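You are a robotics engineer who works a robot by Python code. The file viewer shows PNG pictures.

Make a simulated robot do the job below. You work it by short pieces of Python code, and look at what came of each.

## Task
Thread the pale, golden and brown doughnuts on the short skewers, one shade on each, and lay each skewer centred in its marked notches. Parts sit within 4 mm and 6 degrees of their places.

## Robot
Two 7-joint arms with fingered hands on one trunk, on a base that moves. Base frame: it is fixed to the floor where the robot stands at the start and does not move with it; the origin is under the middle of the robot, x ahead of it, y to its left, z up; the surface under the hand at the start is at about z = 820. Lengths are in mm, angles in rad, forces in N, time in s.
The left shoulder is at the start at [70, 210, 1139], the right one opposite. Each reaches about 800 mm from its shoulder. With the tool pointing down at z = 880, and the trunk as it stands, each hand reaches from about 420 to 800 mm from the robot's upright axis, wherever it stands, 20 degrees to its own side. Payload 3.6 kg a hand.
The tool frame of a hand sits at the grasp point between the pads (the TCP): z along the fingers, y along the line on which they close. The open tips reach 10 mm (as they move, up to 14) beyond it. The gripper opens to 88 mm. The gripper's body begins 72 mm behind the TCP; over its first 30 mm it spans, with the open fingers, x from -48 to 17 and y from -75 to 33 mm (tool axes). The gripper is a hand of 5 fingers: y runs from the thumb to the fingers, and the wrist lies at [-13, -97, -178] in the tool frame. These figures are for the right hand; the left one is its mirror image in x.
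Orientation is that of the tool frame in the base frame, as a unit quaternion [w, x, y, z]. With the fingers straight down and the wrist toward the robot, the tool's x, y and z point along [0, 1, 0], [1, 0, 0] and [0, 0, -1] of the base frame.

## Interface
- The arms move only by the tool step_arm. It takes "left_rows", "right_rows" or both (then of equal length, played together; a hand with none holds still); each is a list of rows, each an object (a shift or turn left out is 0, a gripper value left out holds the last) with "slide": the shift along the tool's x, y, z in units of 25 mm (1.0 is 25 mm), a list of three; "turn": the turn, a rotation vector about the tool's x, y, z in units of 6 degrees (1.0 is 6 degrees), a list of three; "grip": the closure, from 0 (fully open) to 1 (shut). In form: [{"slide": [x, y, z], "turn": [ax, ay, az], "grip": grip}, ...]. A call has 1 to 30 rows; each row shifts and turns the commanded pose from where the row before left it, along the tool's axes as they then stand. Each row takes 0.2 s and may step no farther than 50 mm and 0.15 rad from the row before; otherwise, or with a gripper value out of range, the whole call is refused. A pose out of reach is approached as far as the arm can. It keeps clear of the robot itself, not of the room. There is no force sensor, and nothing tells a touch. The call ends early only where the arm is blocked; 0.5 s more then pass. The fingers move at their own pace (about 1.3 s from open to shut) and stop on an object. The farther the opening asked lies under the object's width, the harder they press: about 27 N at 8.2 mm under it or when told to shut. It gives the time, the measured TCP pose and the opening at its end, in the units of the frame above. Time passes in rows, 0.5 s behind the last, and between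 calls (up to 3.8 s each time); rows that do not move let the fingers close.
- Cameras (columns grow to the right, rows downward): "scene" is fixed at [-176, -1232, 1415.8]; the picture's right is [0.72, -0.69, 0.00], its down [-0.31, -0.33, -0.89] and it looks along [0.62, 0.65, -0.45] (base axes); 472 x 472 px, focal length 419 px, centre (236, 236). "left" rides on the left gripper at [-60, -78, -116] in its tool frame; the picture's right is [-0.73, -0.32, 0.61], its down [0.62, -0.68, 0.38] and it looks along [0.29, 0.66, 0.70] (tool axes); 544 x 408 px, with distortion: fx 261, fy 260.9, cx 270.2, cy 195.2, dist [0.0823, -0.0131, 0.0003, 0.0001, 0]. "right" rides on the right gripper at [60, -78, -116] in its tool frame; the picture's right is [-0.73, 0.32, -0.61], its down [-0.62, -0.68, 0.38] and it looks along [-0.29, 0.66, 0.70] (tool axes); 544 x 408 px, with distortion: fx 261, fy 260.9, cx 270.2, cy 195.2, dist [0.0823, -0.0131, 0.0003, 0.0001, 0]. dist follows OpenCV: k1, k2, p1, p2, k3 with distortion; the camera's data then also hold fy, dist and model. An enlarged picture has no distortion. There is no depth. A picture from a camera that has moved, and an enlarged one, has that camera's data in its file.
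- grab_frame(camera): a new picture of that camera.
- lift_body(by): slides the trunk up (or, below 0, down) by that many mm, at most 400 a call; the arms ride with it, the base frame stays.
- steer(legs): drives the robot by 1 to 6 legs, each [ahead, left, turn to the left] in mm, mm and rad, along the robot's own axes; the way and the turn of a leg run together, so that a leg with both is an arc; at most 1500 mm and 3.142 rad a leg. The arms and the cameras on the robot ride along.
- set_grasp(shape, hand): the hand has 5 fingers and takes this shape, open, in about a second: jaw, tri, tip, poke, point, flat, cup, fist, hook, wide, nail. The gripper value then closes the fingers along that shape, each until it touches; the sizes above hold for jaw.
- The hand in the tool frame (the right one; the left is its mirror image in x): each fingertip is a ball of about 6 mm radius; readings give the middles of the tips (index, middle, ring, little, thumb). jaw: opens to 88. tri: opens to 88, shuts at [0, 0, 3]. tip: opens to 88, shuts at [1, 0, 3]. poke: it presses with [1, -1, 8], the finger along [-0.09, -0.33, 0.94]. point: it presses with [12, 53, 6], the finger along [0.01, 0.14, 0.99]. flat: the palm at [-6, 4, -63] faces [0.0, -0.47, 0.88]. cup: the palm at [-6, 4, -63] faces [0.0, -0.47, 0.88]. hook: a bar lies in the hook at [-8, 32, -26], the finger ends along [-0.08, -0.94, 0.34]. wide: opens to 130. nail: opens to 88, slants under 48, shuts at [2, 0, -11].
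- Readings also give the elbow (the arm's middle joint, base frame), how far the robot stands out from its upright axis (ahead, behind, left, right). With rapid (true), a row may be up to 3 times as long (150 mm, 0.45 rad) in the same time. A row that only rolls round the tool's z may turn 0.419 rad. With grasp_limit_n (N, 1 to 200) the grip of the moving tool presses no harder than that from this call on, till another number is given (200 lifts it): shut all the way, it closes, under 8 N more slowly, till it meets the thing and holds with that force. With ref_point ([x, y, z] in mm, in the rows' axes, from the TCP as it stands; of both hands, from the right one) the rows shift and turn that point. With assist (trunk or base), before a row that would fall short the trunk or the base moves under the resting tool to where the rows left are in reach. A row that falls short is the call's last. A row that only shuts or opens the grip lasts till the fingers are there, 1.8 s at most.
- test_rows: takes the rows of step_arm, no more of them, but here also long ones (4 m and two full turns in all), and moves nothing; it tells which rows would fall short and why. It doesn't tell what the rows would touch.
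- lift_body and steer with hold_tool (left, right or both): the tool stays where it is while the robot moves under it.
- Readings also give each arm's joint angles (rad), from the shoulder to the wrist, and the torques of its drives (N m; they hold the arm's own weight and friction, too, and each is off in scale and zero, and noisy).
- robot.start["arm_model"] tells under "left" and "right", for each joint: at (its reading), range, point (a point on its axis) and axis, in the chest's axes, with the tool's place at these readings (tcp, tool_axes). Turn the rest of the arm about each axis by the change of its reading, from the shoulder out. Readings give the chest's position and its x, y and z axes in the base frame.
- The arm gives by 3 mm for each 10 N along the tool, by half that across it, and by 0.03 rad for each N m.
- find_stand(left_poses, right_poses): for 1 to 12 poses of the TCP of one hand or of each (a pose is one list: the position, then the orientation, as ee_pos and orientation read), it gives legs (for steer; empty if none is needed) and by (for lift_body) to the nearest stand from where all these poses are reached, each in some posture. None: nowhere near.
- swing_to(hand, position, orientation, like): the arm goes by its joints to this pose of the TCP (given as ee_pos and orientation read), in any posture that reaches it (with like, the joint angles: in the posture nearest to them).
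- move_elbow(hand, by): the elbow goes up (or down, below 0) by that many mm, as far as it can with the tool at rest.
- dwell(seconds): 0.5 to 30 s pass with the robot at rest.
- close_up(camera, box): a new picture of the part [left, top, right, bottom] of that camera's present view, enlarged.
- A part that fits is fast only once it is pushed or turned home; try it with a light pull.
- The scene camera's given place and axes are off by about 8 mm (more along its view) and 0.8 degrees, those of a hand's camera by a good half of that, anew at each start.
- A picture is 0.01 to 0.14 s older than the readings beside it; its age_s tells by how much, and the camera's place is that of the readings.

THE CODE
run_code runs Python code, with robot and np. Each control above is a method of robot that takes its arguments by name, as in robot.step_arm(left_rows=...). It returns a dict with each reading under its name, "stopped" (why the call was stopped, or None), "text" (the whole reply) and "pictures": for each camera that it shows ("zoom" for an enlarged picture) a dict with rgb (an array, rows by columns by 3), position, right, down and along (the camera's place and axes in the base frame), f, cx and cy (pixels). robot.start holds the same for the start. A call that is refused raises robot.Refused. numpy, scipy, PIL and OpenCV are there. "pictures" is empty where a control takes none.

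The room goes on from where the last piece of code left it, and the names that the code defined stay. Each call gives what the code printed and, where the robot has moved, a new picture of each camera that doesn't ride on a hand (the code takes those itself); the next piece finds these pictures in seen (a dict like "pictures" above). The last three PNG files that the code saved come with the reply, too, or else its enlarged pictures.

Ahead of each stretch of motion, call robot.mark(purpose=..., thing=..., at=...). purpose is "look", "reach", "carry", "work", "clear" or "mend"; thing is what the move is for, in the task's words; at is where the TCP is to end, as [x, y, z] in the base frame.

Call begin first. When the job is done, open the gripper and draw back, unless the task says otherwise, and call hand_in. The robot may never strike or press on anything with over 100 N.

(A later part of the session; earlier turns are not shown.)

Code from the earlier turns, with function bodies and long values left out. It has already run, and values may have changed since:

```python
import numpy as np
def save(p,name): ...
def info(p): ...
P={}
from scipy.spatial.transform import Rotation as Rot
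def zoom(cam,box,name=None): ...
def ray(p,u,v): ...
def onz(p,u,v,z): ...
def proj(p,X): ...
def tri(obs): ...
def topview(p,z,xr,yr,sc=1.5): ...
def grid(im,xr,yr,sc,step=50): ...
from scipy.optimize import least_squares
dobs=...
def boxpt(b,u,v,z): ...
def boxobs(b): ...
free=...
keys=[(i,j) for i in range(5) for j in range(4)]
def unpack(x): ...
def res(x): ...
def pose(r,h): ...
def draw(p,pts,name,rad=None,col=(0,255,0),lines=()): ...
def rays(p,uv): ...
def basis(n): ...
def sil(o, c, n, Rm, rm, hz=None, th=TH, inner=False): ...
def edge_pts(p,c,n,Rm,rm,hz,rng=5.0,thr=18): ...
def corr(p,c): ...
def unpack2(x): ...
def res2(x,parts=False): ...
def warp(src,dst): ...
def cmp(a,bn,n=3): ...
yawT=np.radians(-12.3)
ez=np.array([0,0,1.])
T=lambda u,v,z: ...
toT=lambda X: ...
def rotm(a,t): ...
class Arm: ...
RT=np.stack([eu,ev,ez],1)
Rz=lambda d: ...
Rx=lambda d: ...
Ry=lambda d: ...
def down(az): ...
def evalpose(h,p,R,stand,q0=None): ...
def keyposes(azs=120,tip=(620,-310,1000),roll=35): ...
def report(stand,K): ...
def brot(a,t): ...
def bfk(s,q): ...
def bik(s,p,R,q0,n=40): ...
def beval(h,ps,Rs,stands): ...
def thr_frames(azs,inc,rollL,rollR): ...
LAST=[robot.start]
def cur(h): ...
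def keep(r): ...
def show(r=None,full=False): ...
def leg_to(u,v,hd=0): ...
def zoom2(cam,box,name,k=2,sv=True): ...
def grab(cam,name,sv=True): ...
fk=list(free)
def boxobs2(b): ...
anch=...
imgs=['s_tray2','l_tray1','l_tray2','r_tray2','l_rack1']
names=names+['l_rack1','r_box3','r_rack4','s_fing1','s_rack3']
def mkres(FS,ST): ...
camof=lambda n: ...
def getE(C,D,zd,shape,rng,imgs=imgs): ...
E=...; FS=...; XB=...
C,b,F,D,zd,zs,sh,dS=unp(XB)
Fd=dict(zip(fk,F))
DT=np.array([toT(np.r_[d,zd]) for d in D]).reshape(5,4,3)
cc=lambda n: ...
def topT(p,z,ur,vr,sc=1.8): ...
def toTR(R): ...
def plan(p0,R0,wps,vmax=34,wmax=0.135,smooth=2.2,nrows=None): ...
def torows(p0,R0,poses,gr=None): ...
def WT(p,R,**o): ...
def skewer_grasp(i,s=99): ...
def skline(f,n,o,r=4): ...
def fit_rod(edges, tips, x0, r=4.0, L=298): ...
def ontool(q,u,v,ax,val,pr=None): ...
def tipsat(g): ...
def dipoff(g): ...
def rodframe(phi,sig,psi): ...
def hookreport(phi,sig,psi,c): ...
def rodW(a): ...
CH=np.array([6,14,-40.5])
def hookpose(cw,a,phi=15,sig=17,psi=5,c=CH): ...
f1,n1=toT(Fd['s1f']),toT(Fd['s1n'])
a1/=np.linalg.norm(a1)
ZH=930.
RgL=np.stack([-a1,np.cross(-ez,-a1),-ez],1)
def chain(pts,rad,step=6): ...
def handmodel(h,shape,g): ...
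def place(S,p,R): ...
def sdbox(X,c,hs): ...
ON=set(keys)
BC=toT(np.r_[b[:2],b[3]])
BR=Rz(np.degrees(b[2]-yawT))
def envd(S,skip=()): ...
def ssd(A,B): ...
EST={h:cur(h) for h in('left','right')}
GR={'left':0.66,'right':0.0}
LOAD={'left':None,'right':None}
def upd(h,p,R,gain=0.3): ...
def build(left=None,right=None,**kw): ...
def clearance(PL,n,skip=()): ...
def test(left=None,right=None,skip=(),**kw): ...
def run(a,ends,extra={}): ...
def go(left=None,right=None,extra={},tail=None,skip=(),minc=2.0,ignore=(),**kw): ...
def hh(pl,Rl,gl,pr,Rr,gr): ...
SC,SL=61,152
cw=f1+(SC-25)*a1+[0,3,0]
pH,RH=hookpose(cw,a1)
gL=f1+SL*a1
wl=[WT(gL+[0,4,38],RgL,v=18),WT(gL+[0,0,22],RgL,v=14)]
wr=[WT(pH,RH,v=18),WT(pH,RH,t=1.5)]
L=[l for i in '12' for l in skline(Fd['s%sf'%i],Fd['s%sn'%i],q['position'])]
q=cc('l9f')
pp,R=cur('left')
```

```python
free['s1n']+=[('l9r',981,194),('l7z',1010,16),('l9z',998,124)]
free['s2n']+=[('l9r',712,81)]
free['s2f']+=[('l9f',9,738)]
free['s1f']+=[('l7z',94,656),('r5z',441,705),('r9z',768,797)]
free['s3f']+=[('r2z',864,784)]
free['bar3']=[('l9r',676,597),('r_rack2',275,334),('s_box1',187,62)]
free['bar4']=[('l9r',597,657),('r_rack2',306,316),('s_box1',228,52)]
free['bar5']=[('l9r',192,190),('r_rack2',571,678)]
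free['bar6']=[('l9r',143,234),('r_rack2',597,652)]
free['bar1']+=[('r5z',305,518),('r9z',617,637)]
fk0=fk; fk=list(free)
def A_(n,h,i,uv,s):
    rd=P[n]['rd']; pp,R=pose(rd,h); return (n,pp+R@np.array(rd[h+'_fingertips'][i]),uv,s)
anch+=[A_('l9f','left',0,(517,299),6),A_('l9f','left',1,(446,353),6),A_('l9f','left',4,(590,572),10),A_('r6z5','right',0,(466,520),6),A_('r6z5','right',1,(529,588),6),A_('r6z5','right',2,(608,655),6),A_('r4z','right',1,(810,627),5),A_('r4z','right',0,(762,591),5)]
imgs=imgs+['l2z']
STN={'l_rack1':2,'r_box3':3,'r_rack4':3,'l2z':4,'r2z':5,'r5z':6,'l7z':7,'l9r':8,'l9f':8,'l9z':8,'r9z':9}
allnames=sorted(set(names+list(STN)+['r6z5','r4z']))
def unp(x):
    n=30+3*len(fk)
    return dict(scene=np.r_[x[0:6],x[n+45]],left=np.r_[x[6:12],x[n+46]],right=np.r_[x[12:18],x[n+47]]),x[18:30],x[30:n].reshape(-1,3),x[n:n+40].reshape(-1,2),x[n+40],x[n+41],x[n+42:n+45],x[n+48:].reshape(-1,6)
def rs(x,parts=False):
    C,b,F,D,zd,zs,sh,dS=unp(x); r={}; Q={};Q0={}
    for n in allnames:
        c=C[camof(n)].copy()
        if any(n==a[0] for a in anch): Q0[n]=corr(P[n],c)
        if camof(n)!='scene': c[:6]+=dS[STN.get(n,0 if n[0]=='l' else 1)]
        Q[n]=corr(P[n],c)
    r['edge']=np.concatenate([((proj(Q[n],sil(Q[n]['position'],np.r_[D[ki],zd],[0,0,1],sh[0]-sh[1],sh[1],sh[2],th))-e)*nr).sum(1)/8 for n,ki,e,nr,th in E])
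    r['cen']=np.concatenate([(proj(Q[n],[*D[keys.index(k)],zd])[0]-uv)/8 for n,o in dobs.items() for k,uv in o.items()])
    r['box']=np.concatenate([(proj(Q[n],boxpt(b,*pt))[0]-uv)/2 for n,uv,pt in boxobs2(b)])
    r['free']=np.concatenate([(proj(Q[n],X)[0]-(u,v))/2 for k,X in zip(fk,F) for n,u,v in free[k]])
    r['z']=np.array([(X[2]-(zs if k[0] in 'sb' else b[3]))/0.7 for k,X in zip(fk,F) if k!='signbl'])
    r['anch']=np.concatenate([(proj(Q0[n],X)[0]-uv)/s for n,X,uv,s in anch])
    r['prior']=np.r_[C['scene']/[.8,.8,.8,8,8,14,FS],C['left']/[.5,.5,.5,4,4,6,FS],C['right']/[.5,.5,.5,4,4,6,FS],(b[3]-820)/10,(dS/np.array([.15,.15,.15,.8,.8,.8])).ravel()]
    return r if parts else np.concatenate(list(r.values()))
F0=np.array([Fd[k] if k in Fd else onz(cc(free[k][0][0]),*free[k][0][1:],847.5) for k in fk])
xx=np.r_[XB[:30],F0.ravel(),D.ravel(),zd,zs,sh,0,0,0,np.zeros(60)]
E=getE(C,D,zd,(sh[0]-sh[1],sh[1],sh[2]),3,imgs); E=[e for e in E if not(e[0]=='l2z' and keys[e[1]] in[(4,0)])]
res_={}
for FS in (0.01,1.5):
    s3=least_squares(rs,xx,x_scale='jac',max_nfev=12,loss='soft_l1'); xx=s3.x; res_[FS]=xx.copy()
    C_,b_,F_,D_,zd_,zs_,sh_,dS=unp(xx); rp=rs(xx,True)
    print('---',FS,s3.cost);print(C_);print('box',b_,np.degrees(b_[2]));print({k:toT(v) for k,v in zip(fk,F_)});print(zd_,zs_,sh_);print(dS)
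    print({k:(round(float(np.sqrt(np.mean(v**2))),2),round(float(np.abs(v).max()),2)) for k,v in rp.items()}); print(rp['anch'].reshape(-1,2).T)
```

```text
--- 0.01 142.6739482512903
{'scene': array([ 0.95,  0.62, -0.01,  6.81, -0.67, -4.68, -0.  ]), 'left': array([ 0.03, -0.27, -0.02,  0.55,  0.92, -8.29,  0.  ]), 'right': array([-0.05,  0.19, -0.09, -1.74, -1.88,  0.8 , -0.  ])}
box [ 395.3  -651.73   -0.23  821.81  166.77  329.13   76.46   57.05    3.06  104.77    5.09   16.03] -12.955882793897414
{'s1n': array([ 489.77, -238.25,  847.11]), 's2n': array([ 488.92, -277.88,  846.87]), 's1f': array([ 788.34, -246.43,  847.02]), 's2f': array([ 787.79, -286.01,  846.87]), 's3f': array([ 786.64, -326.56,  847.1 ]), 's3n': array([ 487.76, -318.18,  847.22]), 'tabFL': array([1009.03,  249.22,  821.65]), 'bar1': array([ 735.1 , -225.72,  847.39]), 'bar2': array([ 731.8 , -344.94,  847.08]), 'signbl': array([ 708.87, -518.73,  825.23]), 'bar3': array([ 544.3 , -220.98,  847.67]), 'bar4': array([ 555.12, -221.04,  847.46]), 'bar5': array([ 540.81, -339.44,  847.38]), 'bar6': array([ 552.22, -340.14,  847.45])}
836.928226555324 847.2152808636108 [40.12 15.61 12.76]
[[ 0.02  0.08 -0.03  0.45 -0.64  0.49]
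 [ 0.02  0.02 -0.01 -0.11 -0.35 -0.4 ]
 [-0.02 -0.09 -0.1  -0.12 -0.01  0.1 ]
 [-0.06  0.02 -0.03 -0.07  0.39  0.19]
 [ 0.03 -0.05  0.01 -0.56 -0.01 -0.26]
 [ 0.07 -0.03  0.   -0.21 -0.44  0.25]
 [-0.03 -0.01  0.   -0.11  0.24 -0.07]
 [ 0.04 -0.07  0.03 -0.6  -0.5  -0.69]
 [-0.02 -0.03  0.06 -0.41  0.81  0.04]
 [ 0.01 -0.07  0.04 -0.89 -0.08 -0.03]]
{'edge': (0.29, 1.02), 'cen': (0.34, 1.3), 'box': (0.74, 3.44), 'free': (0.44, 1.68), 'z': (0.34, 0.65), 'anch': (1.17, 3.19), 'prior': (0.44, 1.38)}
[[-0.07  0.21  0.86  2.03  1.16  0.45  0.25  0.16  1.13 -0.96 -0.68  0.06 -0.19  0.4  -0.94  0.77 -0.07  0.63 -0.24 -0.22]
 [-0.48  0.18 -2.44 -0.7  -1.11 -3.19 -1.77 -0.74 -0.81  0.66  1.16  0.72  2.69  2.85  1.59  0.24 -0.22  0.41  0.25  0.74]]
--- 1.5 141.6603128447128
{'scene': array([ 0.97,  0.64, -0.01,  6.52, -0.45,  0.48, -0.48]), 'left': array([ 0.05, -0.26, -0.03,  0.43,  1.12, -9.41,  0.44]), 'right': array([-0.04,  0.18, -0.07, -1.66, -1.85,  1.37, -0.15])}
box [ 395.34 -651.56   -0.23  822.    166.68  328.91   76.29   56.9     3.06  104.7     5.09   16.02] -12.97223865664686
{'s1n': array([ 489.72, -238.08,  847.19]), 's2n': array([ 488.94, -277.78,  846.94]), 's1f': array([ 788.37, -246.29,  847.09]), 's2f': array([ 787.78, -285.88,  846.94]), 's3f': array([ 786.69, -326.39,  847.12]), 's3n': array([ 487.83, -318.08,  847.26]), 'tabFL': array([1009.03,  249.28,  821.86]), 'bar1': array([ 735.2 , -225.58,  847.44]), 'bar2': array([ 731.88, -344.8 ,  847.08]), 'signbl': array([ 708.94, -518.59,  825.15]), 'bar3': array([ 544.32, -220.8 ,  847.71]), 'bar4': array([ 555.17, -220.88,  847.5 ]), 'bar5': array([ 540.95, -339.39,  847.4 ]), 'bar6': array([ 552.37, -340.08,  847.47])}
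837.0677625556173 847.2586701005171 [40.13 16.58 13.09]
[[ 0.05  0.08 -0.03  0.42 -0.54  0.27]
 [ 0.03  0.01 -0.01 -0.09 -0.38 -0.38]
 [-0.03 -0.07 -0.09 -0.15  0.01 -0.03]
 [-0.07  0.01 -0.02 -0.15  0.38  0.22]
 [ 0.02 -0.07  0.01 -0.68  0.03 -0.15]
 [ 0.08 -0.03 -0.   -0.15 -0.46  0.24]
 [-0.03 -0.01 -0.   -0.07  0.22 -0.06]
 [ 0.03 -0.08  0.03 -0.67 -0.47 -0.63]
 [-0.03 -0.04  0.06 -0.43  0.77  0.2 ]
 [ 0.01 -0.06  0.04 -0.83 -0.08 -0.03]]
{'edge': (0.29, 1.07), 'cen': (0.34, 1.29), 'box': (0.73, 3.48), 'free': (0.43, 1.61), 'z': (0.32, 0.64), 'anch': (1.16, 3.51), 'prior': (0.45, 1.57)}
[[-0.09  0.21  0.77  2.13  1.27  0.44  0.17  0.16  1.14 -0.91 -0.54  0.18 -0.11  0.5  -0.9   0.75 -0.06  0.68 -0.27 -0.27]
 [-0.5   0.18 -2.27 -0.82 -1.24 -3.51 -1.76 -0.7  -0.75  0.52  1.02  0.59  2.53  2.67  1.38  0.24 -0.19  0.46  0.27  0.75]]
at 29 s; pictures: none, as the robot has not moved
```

```python
C,b,F,D,zd,zs,sh,dS=unp(res_[0.01]); Fd=dict(zip(fk,F)); DT=np.array([toT(np.r_[d,zd]) for d in D]).reshape(5,4,3)
BC=toT(np.r_[b[:2],b[3]]); BR=Rz(np.degrees(b[2]-yawT))
def camR(q): return np.stack([q['right'],q['down'],q['along']],1)
def truepose(n,dc,h):
    # tool pose given an extra correction dc of the picture's camera
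    q0=cc(n); c=C[h].copy(); c[:6]+=dc; q1=corr(P[n],c); pp,R=pose(P[n]['rd'],h)
    dR=camR(q1)@camR(q0).T; return q1['position']+dR@(pp-q0['position']),dR@R
pt,Rt=truepose('l9r',dS[8],'left'); print('vision',toT(pt),'reading',toT(cur('left')[0]),'est',toT(EST['left'][0]))
EST['left']=(0.6*pt+0.4*EST['left'][0],EST['left'][1])
pt,Rt=truepose('r9z',dS[9],'right'); print('vision',toT(pt),'reading',toT(cur('right')[0]),'est',toT(EST['right'][0]))
f1,n1=toT(Fd['s1f']),toT(Fd['s1n']); a1=(n1-f1); a1[2]=0; print(np.linalg.norm(a1)); a1/=np.linalg.norm(a1)
RgL=np.stack([-a1,np.cross(-ez,-a1),-ez],1)
gL=f1+151*a1; gL[2]=847.0+2.4
robot.mark(purpose='reach',thing='skewer',at=T(*gL).tolist())
go(left=[WT(gL,RgL,v=9)],tail={'left':[{'slide':[0,0,0]},{'grip':1.0}]},extra={'grasp_limit_n':5})
show(full=True)
zoom2('left',[215,100,400,330],'l10f',sv=False); q=cc('l10f'); pp,R=cur('left')
draw(q,[pp+R@np.array(t) for t in LAST[0]['left_fingertips']],'l10f',6.3,lines=[l for i in '12' for l in skline(Fd['s%sf'%i],Fd['s%sn'%i],q['position'])])
zoom2('right',[0,40,400,330],'r10z',sv=False); q=cc('r10z')
draw(q,[pp+R@np.array(t) for t in LAST[0]['left_fingertips']],'r10z',6,lines=[l for i in '12' for l in skline(Fd['s%sf'%i],Fd['s%sn'%i],q['position'])])
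```

```text
vision [ 637.63 -242.68  871.26] reading [ 636.69 -243.04  871.3 ] est [ 636.28 -242.87  871.81]
vision [ 743.73 -245.83  886.08] reading [ 744.71 -245.59  886.5 ] est [ 746.36 -245.35  886.89]
298.6820013278071
clear {'hands': (22.9, 4), 'left-table': (18.2, 4), 'left-rim': (24.8, 4)}
left rows 7 err [ 0.64 -0.36 -0.6 ] deg [ 0.24 -0.09 -0.27] open 4.0 elbow [ 552.  101. 1150.] q [1.41, 0.339, -1.934, 1.593, 1.723, -0.565, -0.517] tq [13.88, -0.31, 5.96, 0.31, 0.09, 0.28, -0.05]
t 32.1 stopped None base [150.1, -225.4, -0.204] chest [151.4, -224.6, 1207.1]
  left T [ 638.04 -242.65  848.8 ] open 4.0 elbowT [ 552.  101. 1150.] q [1.41, 0.339, -1.934, 1.593, 1.723, -0.565, -0.517]
    tips [[-6.2, 6.0, 4.2], [6.9, 7.4, 3.1], [21.2, -7.4, -50.6], [30.1, -6.3, -55.9], [-0.5, -10.4, 2.5]] tq [13.88, -0.31, 5.96, 0.31, 0.09, 0.28, -0.05]
  right T [ 744.89 -245.45  886.7 ] open 40.0 elbowT [ 540. -473. 1091.] q [1.157, 0.346, -1.33, 0.756, 2.236, -1.374, -1.388]
    tips [[6.5, 27.2, -14.4], [-8.7, 30.6, -9.6], [-22.3, 26.3, -12.9], [-39.1, 17.7, -25.4], [42.1, 40.4, -35.4]] tq [15.72, 0.16, 4.61, 1.69, 0.65, -0.12, 0.04]
at 32 s; pictures: scene, l10f.png, r10z.png
```

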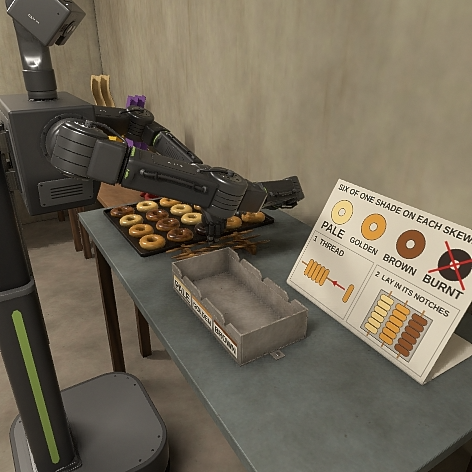

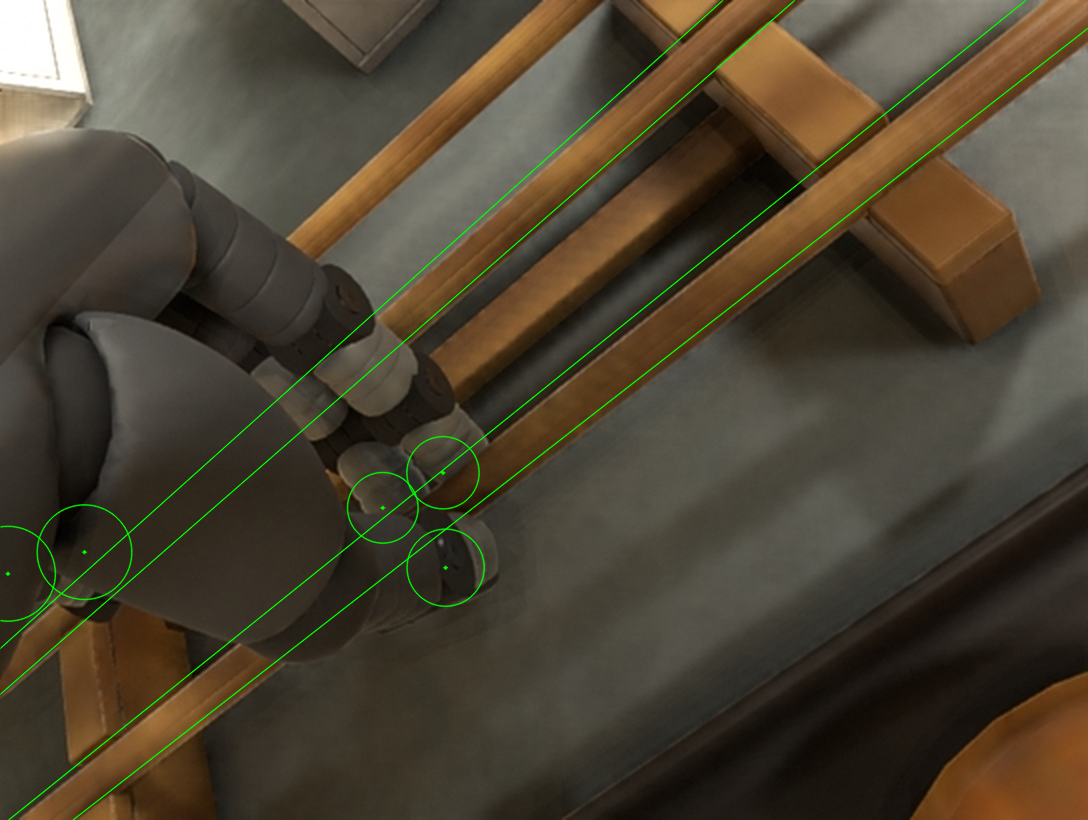

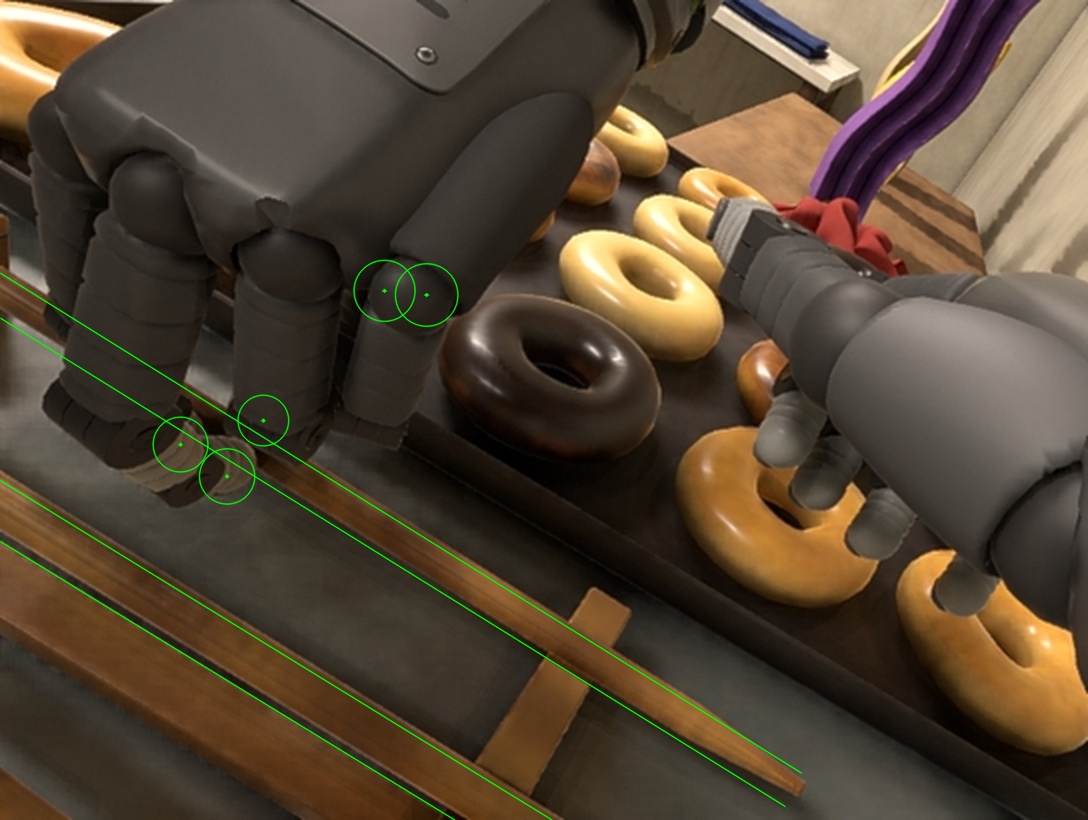

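```python
EST['right']=(0.5*pt+0.5*EST['right'][0],EST['right'][1])
robot.mark(purpose='carry',thing='skewer',at=T(*(gL-25*a1+[0,0,83])).tolist())
go(left=[WT(gL+[0,0,14],RgL,v=8),WT(gL-14*a1+[0,-2,52],RgL,v=14)])
print(LAST[0]['left_fingertips'])
zoom2('left',[140,0,544,408],'l11'); zoom2('right',[0,0,420,330],'r11');
```

```text
clear {'hands': (19.2, 4), 'left-table': (18.7, 0)}
left rows 7 err [-0.78  0.67  0.2 ] deg [-0.03  0.34 -0.03] open 4.0 elbow [ 558.  105. 1175.] q [1.503, 0.354, -1.878, 1.62, 1.808, -0.646, -0.515] tq [14.02, -0.68, 6.74, -0.04, 0.24, 0.34, -0.06]
[[-6.2, 6.0, 4.2], [6.9, 7.4, 3.1], [20.8, -4.7, -54.4], [31.8, -4.9, -58.0], [-0.5, -10.4, 2.5]]
at 34 s; pictures: scene, l11.png, r11.png
```

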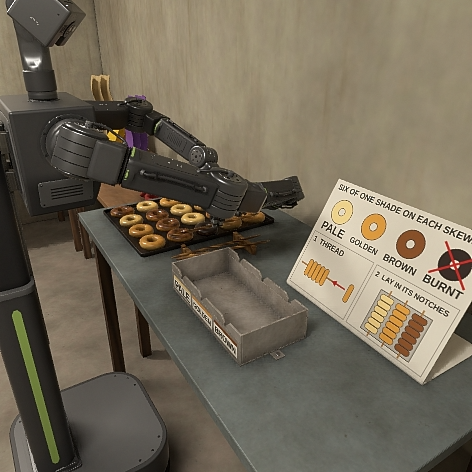

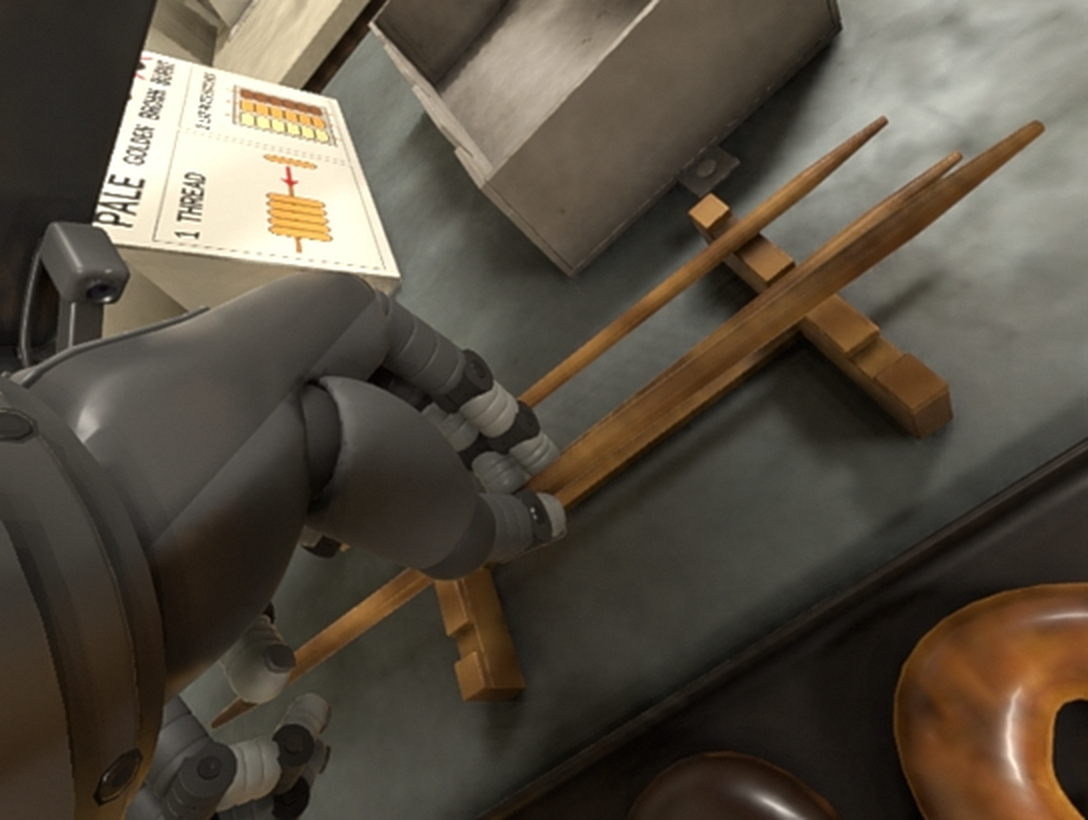

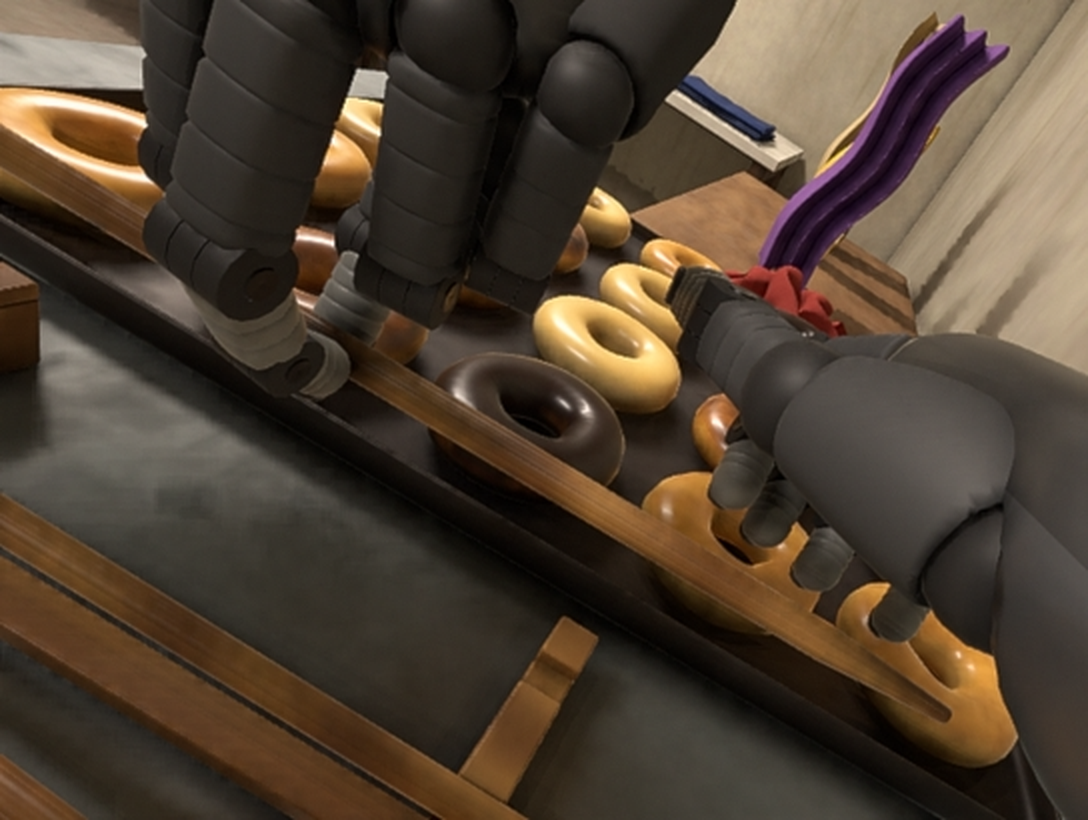

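```python
ql,qr=cc('l11'),cc('r11')
xs,(f,d),fun=fit_rod([(qr,0,115),(qr,0,178),(qr,560,462),(qr,560,510)],[(ql,214,724,0),(qr,946,714,0),(ql,1039,126,298.7)],np.r_[f1+[14,0,52],178,0]); print(xs,fun)
ppl,Rl_=cur('left'); ppr,Rr_=cur('right')
for s_ in (0,61,151,298.7): print(s_,toT(f+s_*d),Rl_.T@(f+s_*d-ppl),Rr_.T@(f+s_*d-ppr))
RODL=(Rl_.T@(f-ppl),Rl_.T@d)
def left_for_rod(cw,aw,s):
    # left pose (base frame) that puts rod point s at cw with direction aw
    R0=EST['left'][1]; d0=R0@RODL[1]; ax=np.cross(d0,aw); R=Rot.from_rotvec(ax).as_matrix()@R0
    return cw-R@(RODL[0]+s*RODL[1]),R
pr_,Rr_=EST['right']; aw=Rr_@rodframe(15,17,5)[:,0]; cw=pr_+Rr_@CH
pI,RI=left_for_rod(cw,aw,SC); print(toT(pI),toT(pI-EST['left'][0]),np.degrees(Rot.from_matrix(RI@EST['left'][1].T).as_rotvec()))
LOAD['left']=np.array(chain([RODL[0],RODL[0]+28*RODL[1],RODL[0]+270*RODL[1],RODL[0]+298.7*RODL[1]],[2,4,4,2],4))
wl=[(pI+T(-4,-4,-10),RI,dict(v=10)),(pI,RI,dict(v=6))]
test(left=wl)
S=place(handmodel('right','hook',0),pr_,Rr_); Lr=place(LOAD['left'],pI,RI)
dd=np.linalg.norm(S[:,None,:3]-Lr[None,:,:3],axis=2)-S[:,None,3]-Lr[None,:,3]; i=np.argsort(dd.min(1))[:5]; print(handmodel('right','hook',0)[i],dd.min(1)[i])
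```

```text
[ 803.27 -249.65  904.14  177.91   -1.68] [10.08 10.6   1.75  1.47  0.96  0.94  0.45  1.21 -0.97  0.43  2.31 -1.81 -0.98]
0 [ 803.27 -249.65  904.14] [152.74   1.4   -3.45] [-50.87  -2.07 -33.79]
61 [ 742.34 -247.42  902.35] [91.78  0.87 -1.29] [  6.71   2.75 -14.24]
151 [ 652.44 -244.13  899.7 ] [1.84 0.08 1.89] [91.67  9.85 14.6 ]
298.7 [ 504.9  -238.74  895.37] [-145.76   -1.21    7.1 ] [231.09  21.5   61.93]
[ 658.32 -240.79  931.42] [ 7.16  3.68 29.96] [0.48 1.89 0.26]
rows 7 every row is in reach {'hands': (15.9, 3), 'lload-r': (2.8, 6)}
[[-37.66  20.2  -63.4    8.  ]
 [-37.    15.   -68.     8.  ]
 [-33.    11.   -74.    13.5 ]
 [-38.32  25.4  -58.8    8.  ]
 [ 38.    22.8  -49.4    9.2 ]] [2.84 3.78 4.13 4.94 5.82]
at 34 s; pictures: scene
```

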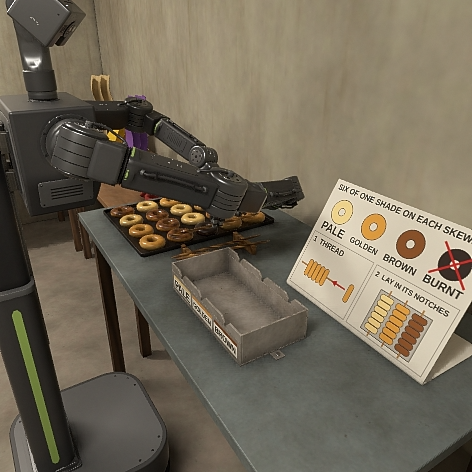

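```python
xs,(f,d),fun=fit_rod([(qr,560,462),(qr,560,510)],[(ql,214,724,0),(qr,946,714,0),(ql,1039,126,298.7)],np.r_[f1+[14,0,52],178,0]); print(xs,fun)
RODL=(Rl_.T@(f-ppl),Rl_.T@d); print(RODL[0]+151*RODL[1],RODL[1])
pI,RI=left_for_rod(cw,aw,SC); print(toT(pI),toT(pI-EST['left'][0]),np.degrees(Rot.from_matrix(RI@EST['left'][1].T).as_rotvec()))
LOAD['left']=np.array(chain([RODL[0],RODL[0]+28*RODL[1],RODL[0]+270*RODL[1],RODL[0]+298.7*RODL[1]],[2,4,4,2],4))
go(left=[(pI+T(-4,-4,-10),RI,dict(v=10)),(pI,RI,dict(v=6))])
zoom2('right',[100,60,440,340],'r12',sv=False); q=cc('r12'); pp,R=cur('left'); f=pp+R@RODL[0]; d=R@RODL[1]
draw(q,[],'r12',lines=skline(f,f+298*d,q['position']))
zoom2('left',[100,220,340,408],'l12',sv=False); q=cc('l12'); draw(q,[],'l12',lines=skline(f,f+298*d,q['position']))
```

```text
[ 803.15 -249.11  904.12  177.76   -2.01] [ 1.81  1.9   0.58  0.91 -0.11  0.82 -0.99 -0.09  0.11 -0.13 -0.03]
[ 1.73 -0.84  2.77] [-1.   -0.01  0.04]
[ 658.46 -241.72  932.31] [ 7.3   2.75 30.85] [0.56 2.21 0.41]
clear {'hands': (16.0, 3), 'lload-r': (2.8, 6)}
left rows 7 err [-0.8   0.18 -0.51] deg [0.05 0.16 0.14] open 4.0 elbow [ 557.  112. 1186.] q [1.531, 0.368, -1.815, 1.602, 1.887, -0.742, -0.536] tq [15.11, -0.57, 7.02, -0.41, 0.28, 0.32, -0.06]
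at 36 s; pictures: scene, r12.png, l12.png
```

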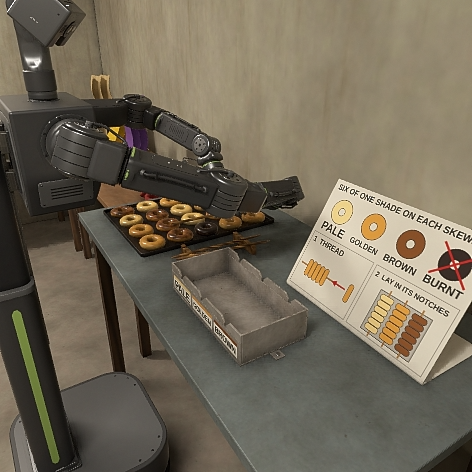

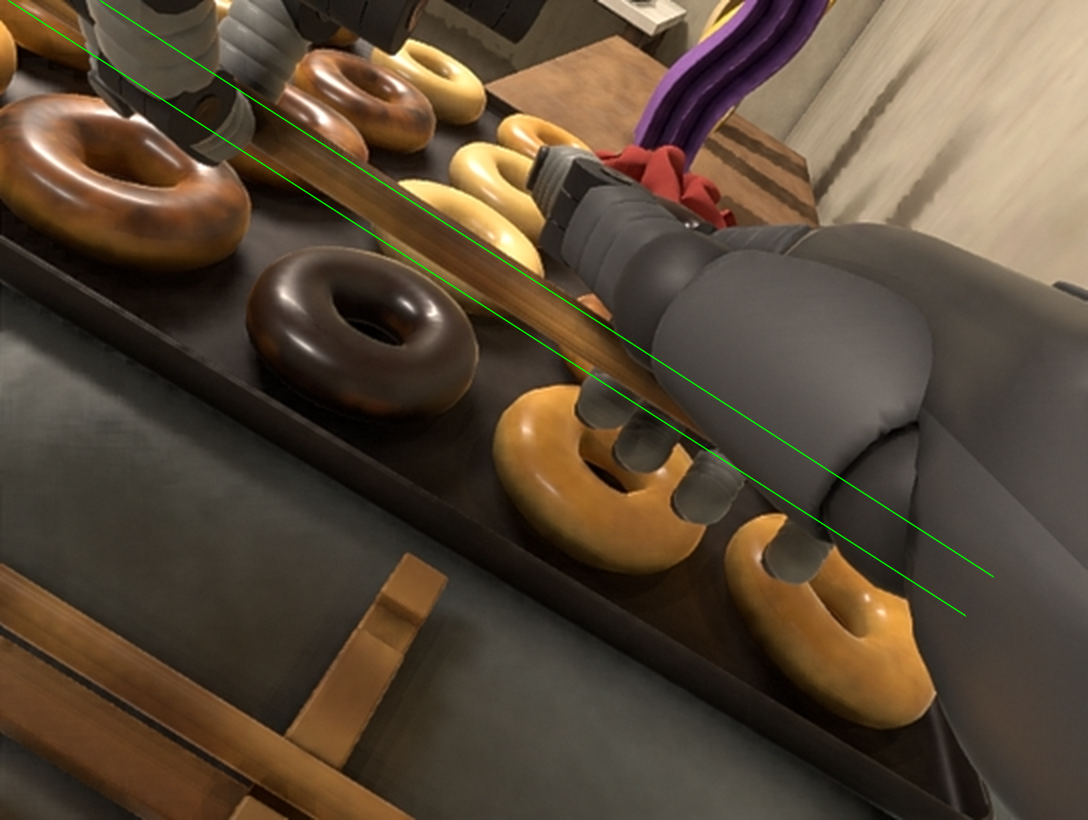

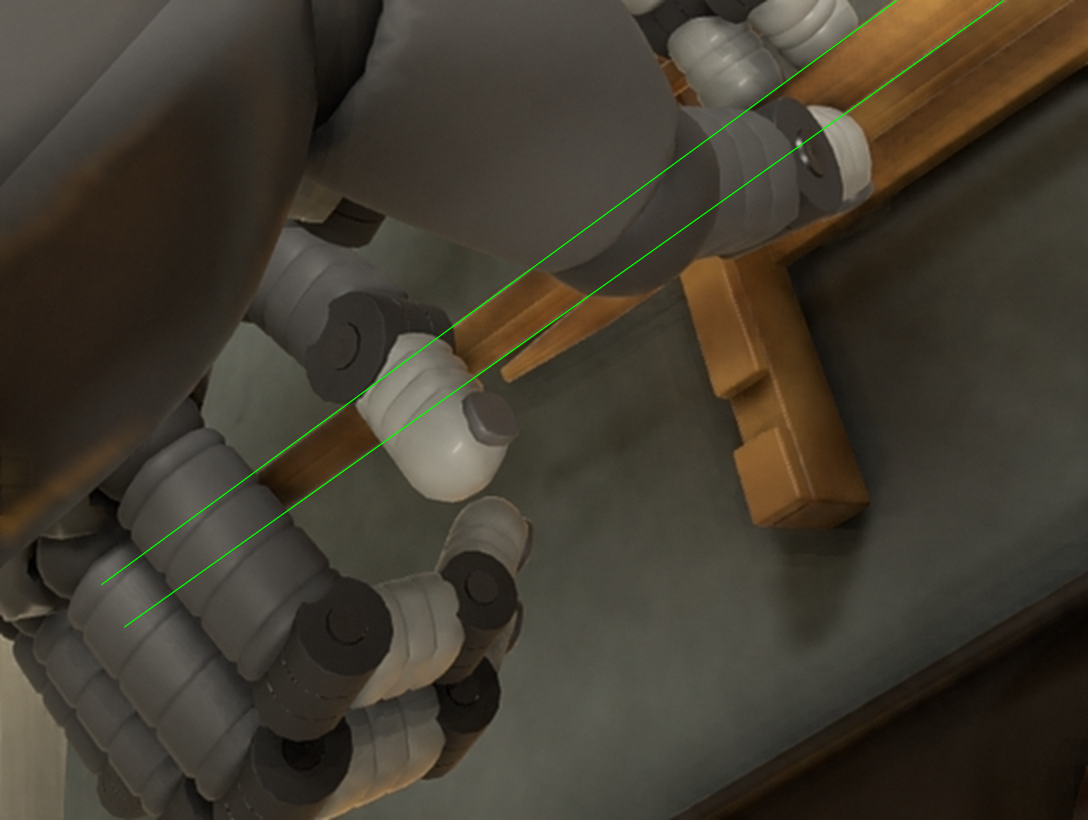

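```python
robot.mark(purpose='reach',thing='skewer',at=cur('right')[0].tolist())
r=keep(robot.step_arm(right_rows=[{'grip':1.0},{'slide':[0,0,0]}],grasp_limit_n=200)); GR['right']=1.0; show(full=True)
zoom2('right',[100,60,440,340],'r13',sv=False); q=cc('r13'); pp,R=cur('right')
draw(q,[pp+R@np.array(t) for t in LAST[0]['right_fingertips']],'r13',6,lines=skline(f,f+298*d,q['position']))
zoom2('left',[100,220,340,408],'l13',sv=False); q=cc('l13'); draw(q,[],'l13',lines=skline(f,f+298*d,q['position']))
zoom2('left',[280,40,544,280],'l13b',sv=False); q=cc('l13b'); draw(q,[],'l13b',lines=skline(f,f+298*d,q['position']))
```

```text
t 38.2 stopped None base [150.1, -225.4, -0.204] chest [151.3, -224.2, 1204.7]
  left T [ 658.   -241.26  932.2 ] open 4.0 elbowT [ 557.  112. 1186.] q [1.532, 0.368, -1.815, 1.6, 1.887, -0.744, -0.538]
    tips [[-8.4, 5.7, 2.7], [7.9, 7.1, 3.2], [21.0, -3.3, -54.6], [31.8, -4.9, -58.0], [-0.3, -9.4, 2.6]] tq [14.18, -0.32, 6.56, -0.2, 0.29, 0.28, -0.04]
  right T [ 744.84 -245.26  886.6 ] open 0.6 elbowT [ 541. -475. 1093.] q [1.159, 0.347, -1.33, 0.761, 2.236, -1.372, -1.384]
    tips [[5.4, 2.1, -49.3], [-8.2, 1.8, -47.7], [-22.8, -0.3, -49.1], [-37.7, -0.7, -53.3], [32.4, 43.8, -36.2]] tq [15.67, 1.15, 4.45, 1.76, 0.53, 0.02, 0.05]
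at 38 s; pictures: scene, r13.png, l13.png, l13b.png
```

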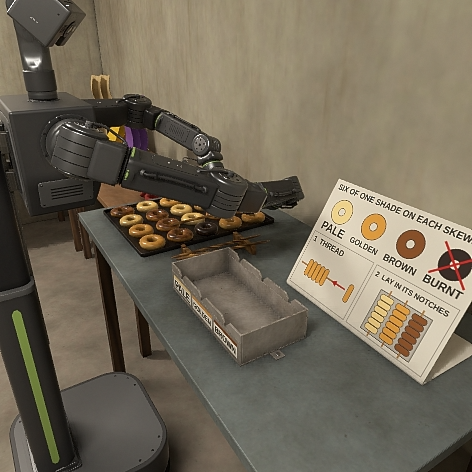

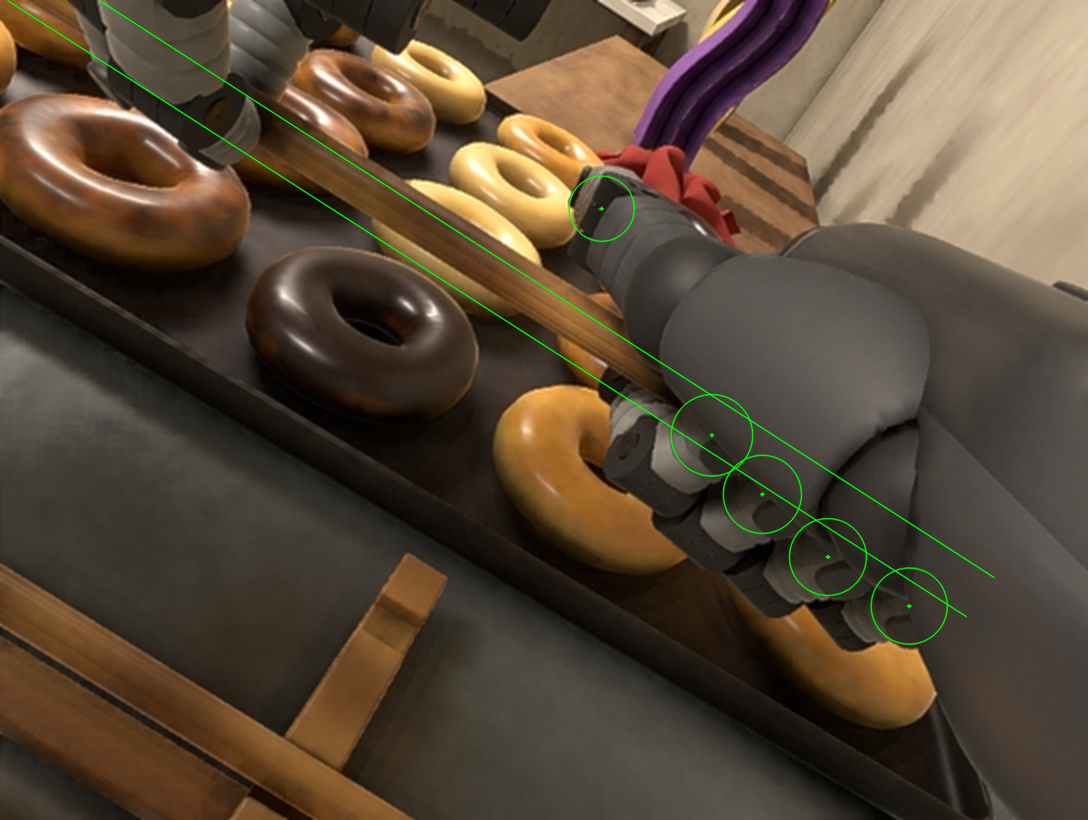

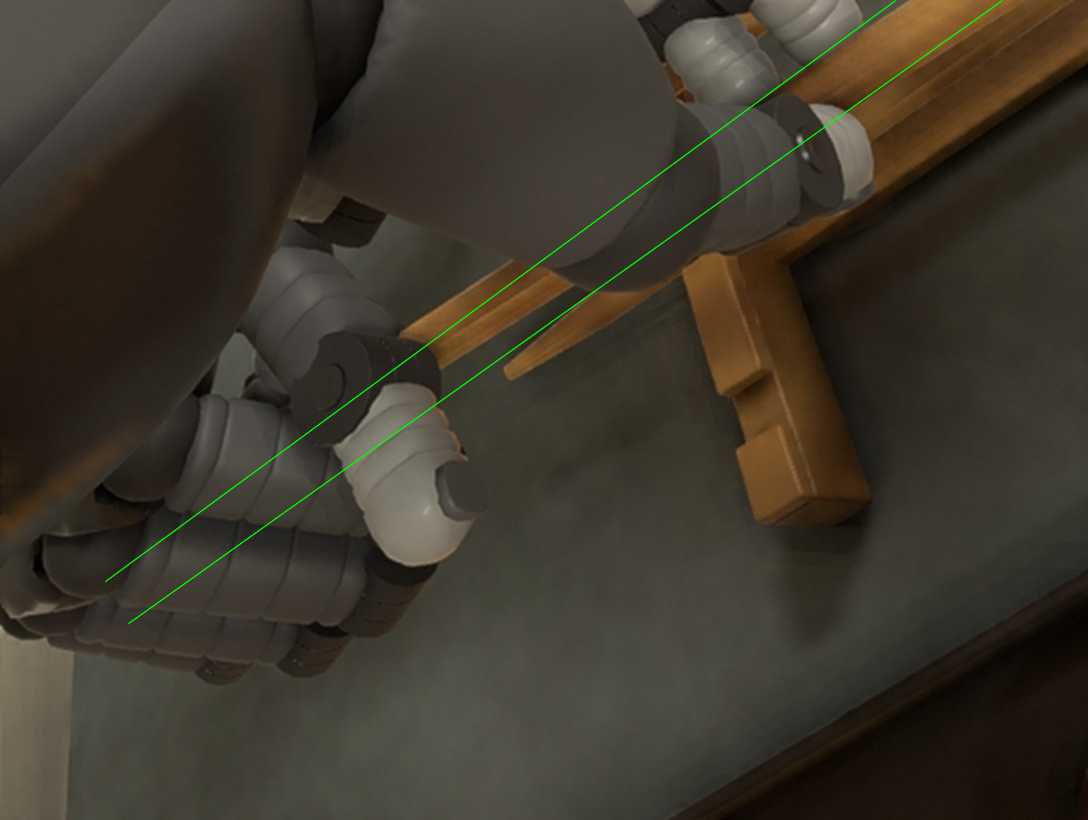

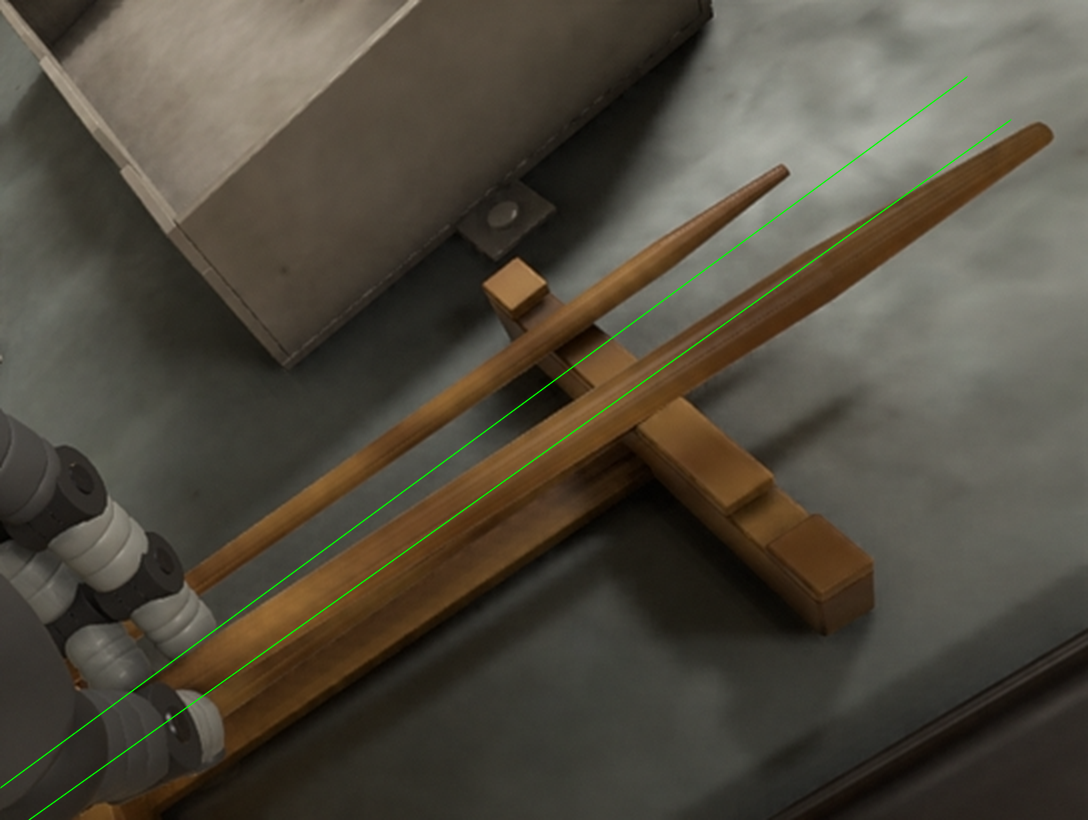

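```python
robot.mark(purpose='clear',thing='skewer',at=(cur('left')[0]+T(-10,5,35)).tolist())
LOAD['left']=None
pl_,Rl_=EST['left']
go(left=[(pl_,Rl_,dict(t=2,grip=0.6)),(pl_+T(-10,3,32),Rl_,dict(v=16))])
show(full=True)
zoom2('right',[0,0,440,330],'r14'); zoom2('left',[140,40,544,408],'l14');
```

```text
clear {'hands': (17.5, 0)}
left rows 7 err [-2.43  0.37  0.04] deg [0.03 0.11 0.1 ] open 34.2 elbow [ 555.  119. 1208.] q [1.595, 0.4, -1.806, 1.682, 1.89, -0.759, -0.471] tq [14.3, 0.44, 6.86, -0.54, 0.27, 0.34, -0.08]
t 41.2 stopped None base [150.1, -225.4, -0.204] chest [151.4, -224.7, 1207.2]
  left T [ 645.79 -238.3   964.2 ] open 34.2 elbowT [ 555.  119. 1208.] q [1.595, 0.4, -1.806, 1.682, 1.89, -0.759, -0.471]
    tips [[-6.2, 22.8, 3.8], [6.9, 23.7, 2.7], [20.9, -5.8, -47.1], [31.0, -7.2, -52.1], [0.2, -23.7, 3.0]] tq [14.3, 0.44, 6.86, -0.54, 0.27, 0.34, -0.08]
  right T [ 744.84 -245.26  886.5 ] open 0.0 elbowT [ 540. -474. 1093.] q [1.154, 0.342, -1.33, 0.749, 2.236, -1.374, -1.393]
    tips [[7.0, 0.4, -55.3], [-8.3, -2.1, -56.6], [-23.2, -4.8, -59.2], [-36.3, -1.7, -58.2], [32.4, 43.8, -36.2]] tq [16.18, 0.88, 4.59, 1.83, 0.62, -0.12, 0.04]
at 41 s; pictures: scene, r14.png, l14.png
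```

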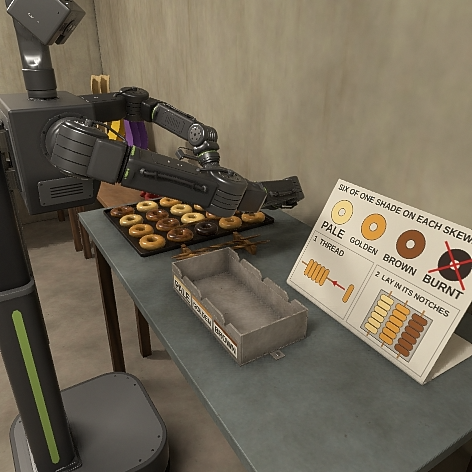

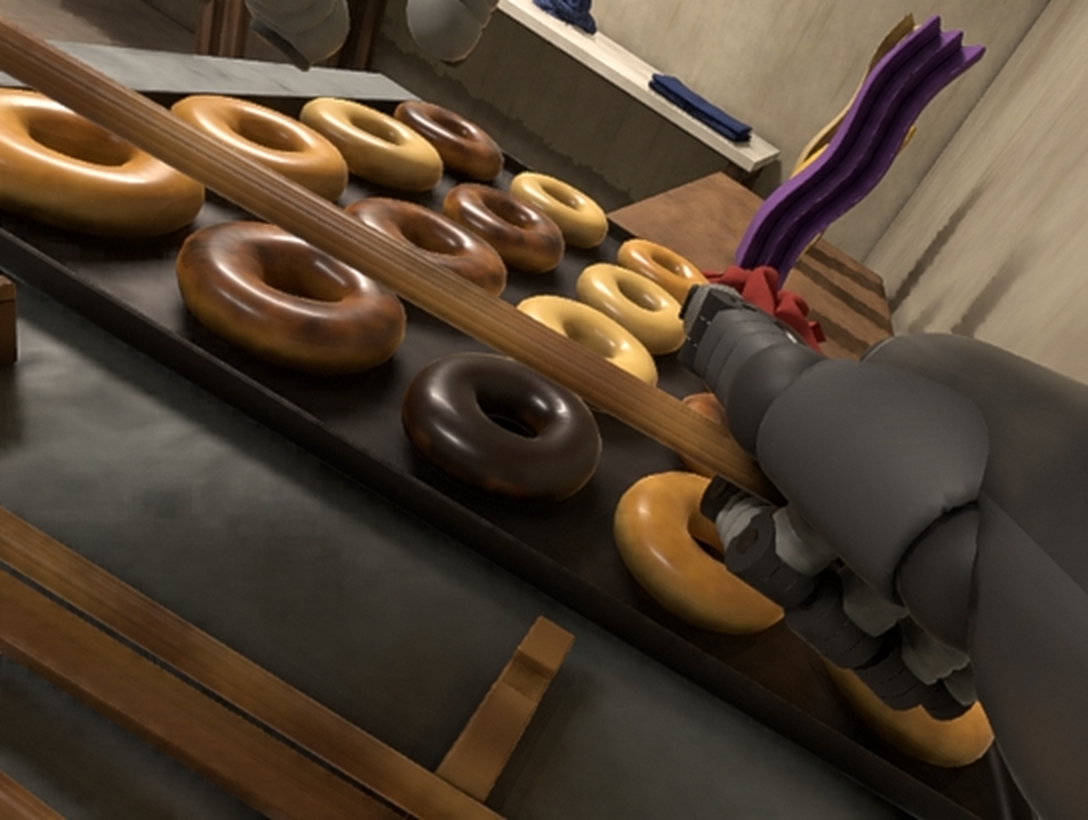

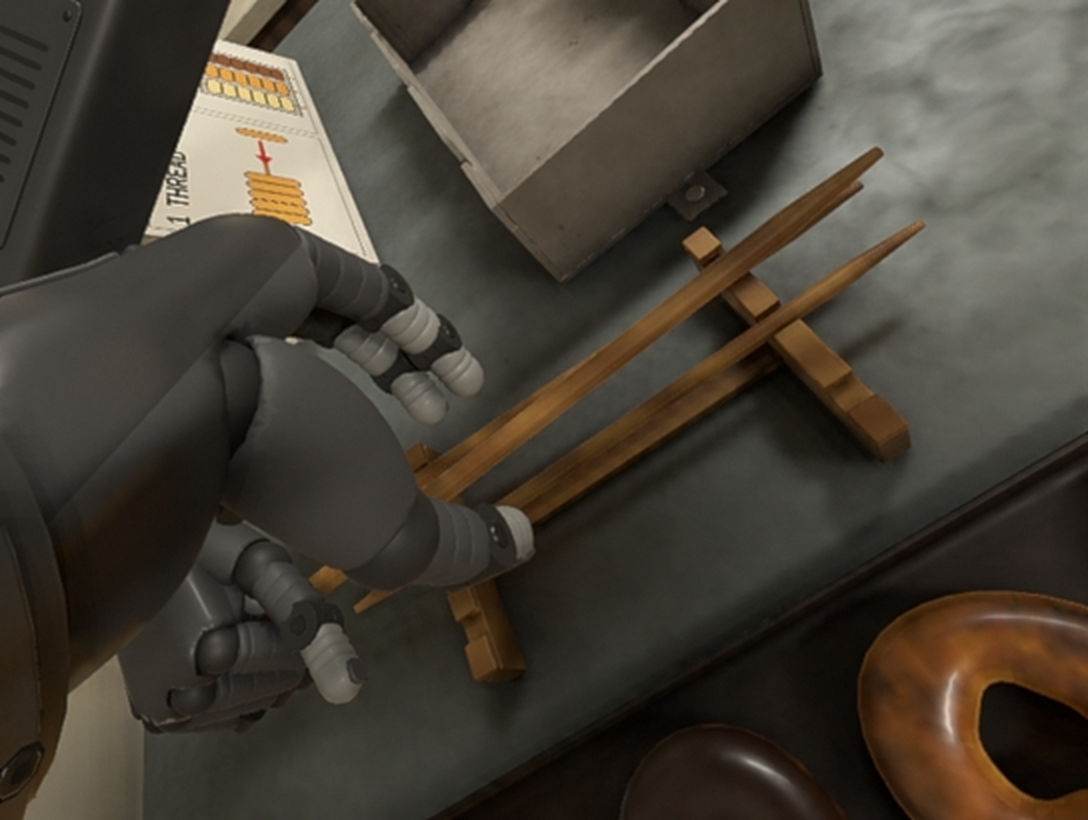

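```python
ql,qr=cc('l14'),cc('r14')
xs,(f,d),fun=fit_rod([(qr,0,23),(qr,0,72),(qr,600,355),(qr,600,409),(qr,300,186),(qr,300,238),(ql,321,566),(ql,347,578),(ql,600,351),(ql,600,385)],[(ql,878,153,298.7)],np.r_[f1+[24,0,83],178,0]); print(xs,fun)
ppr,Rr_=cur('right')
for s_ in (0,20,61,151,298.7): print(s_,toT(f+s_*d),Rr_.T@(f+s_*d-ppr))
dt=Rr_.T@d; print(dt,np.degrees(np.arctan2(dt[2],dt[0])),np.degrees(np.arctan2(dt[1],dt[0])))
draw(qr,[],'a',lines=skline(f,f+298*d,qr['position'])); draw(ql,[],'b',lines=skline(f,f+298*d,ql['position']))
zoom2('scene',[180,170,280,270],'s14',sv=False); q=cc('s14'); draw(q,[f+298.7*d],'s14',lines=skline(f,f+298*d,q['position']))
```

```text
[ 814.26 -252.37  933.26  180.66   -0.41] [-26.57  19.61   3.93  -3.81  -8.92   5.79   2.37   2.4   -0.45   0.82  -0.29   0.13   0.1 ]
0 [ 814.26 -252.37  933.26] [-53.5    3.26 -64.68]
20 [ 794.26 -252.6   933.12] [-34.36   4.05 -58.93]
61 [ 753.27 -253.07  932.83] [  4.87   5.67 -47.15]
151 [ 663.27 -254.11  932.2 ] [ 91.     9.24 -21.28]
298.7 [ 515.59 -255.81  931.15] [232.35  15.1   21.16]
[0.96 0.04 0.29] 16.714689194504505 2.37291986939366
at 41 s; pictures: a.png, b.png, s14.png
```

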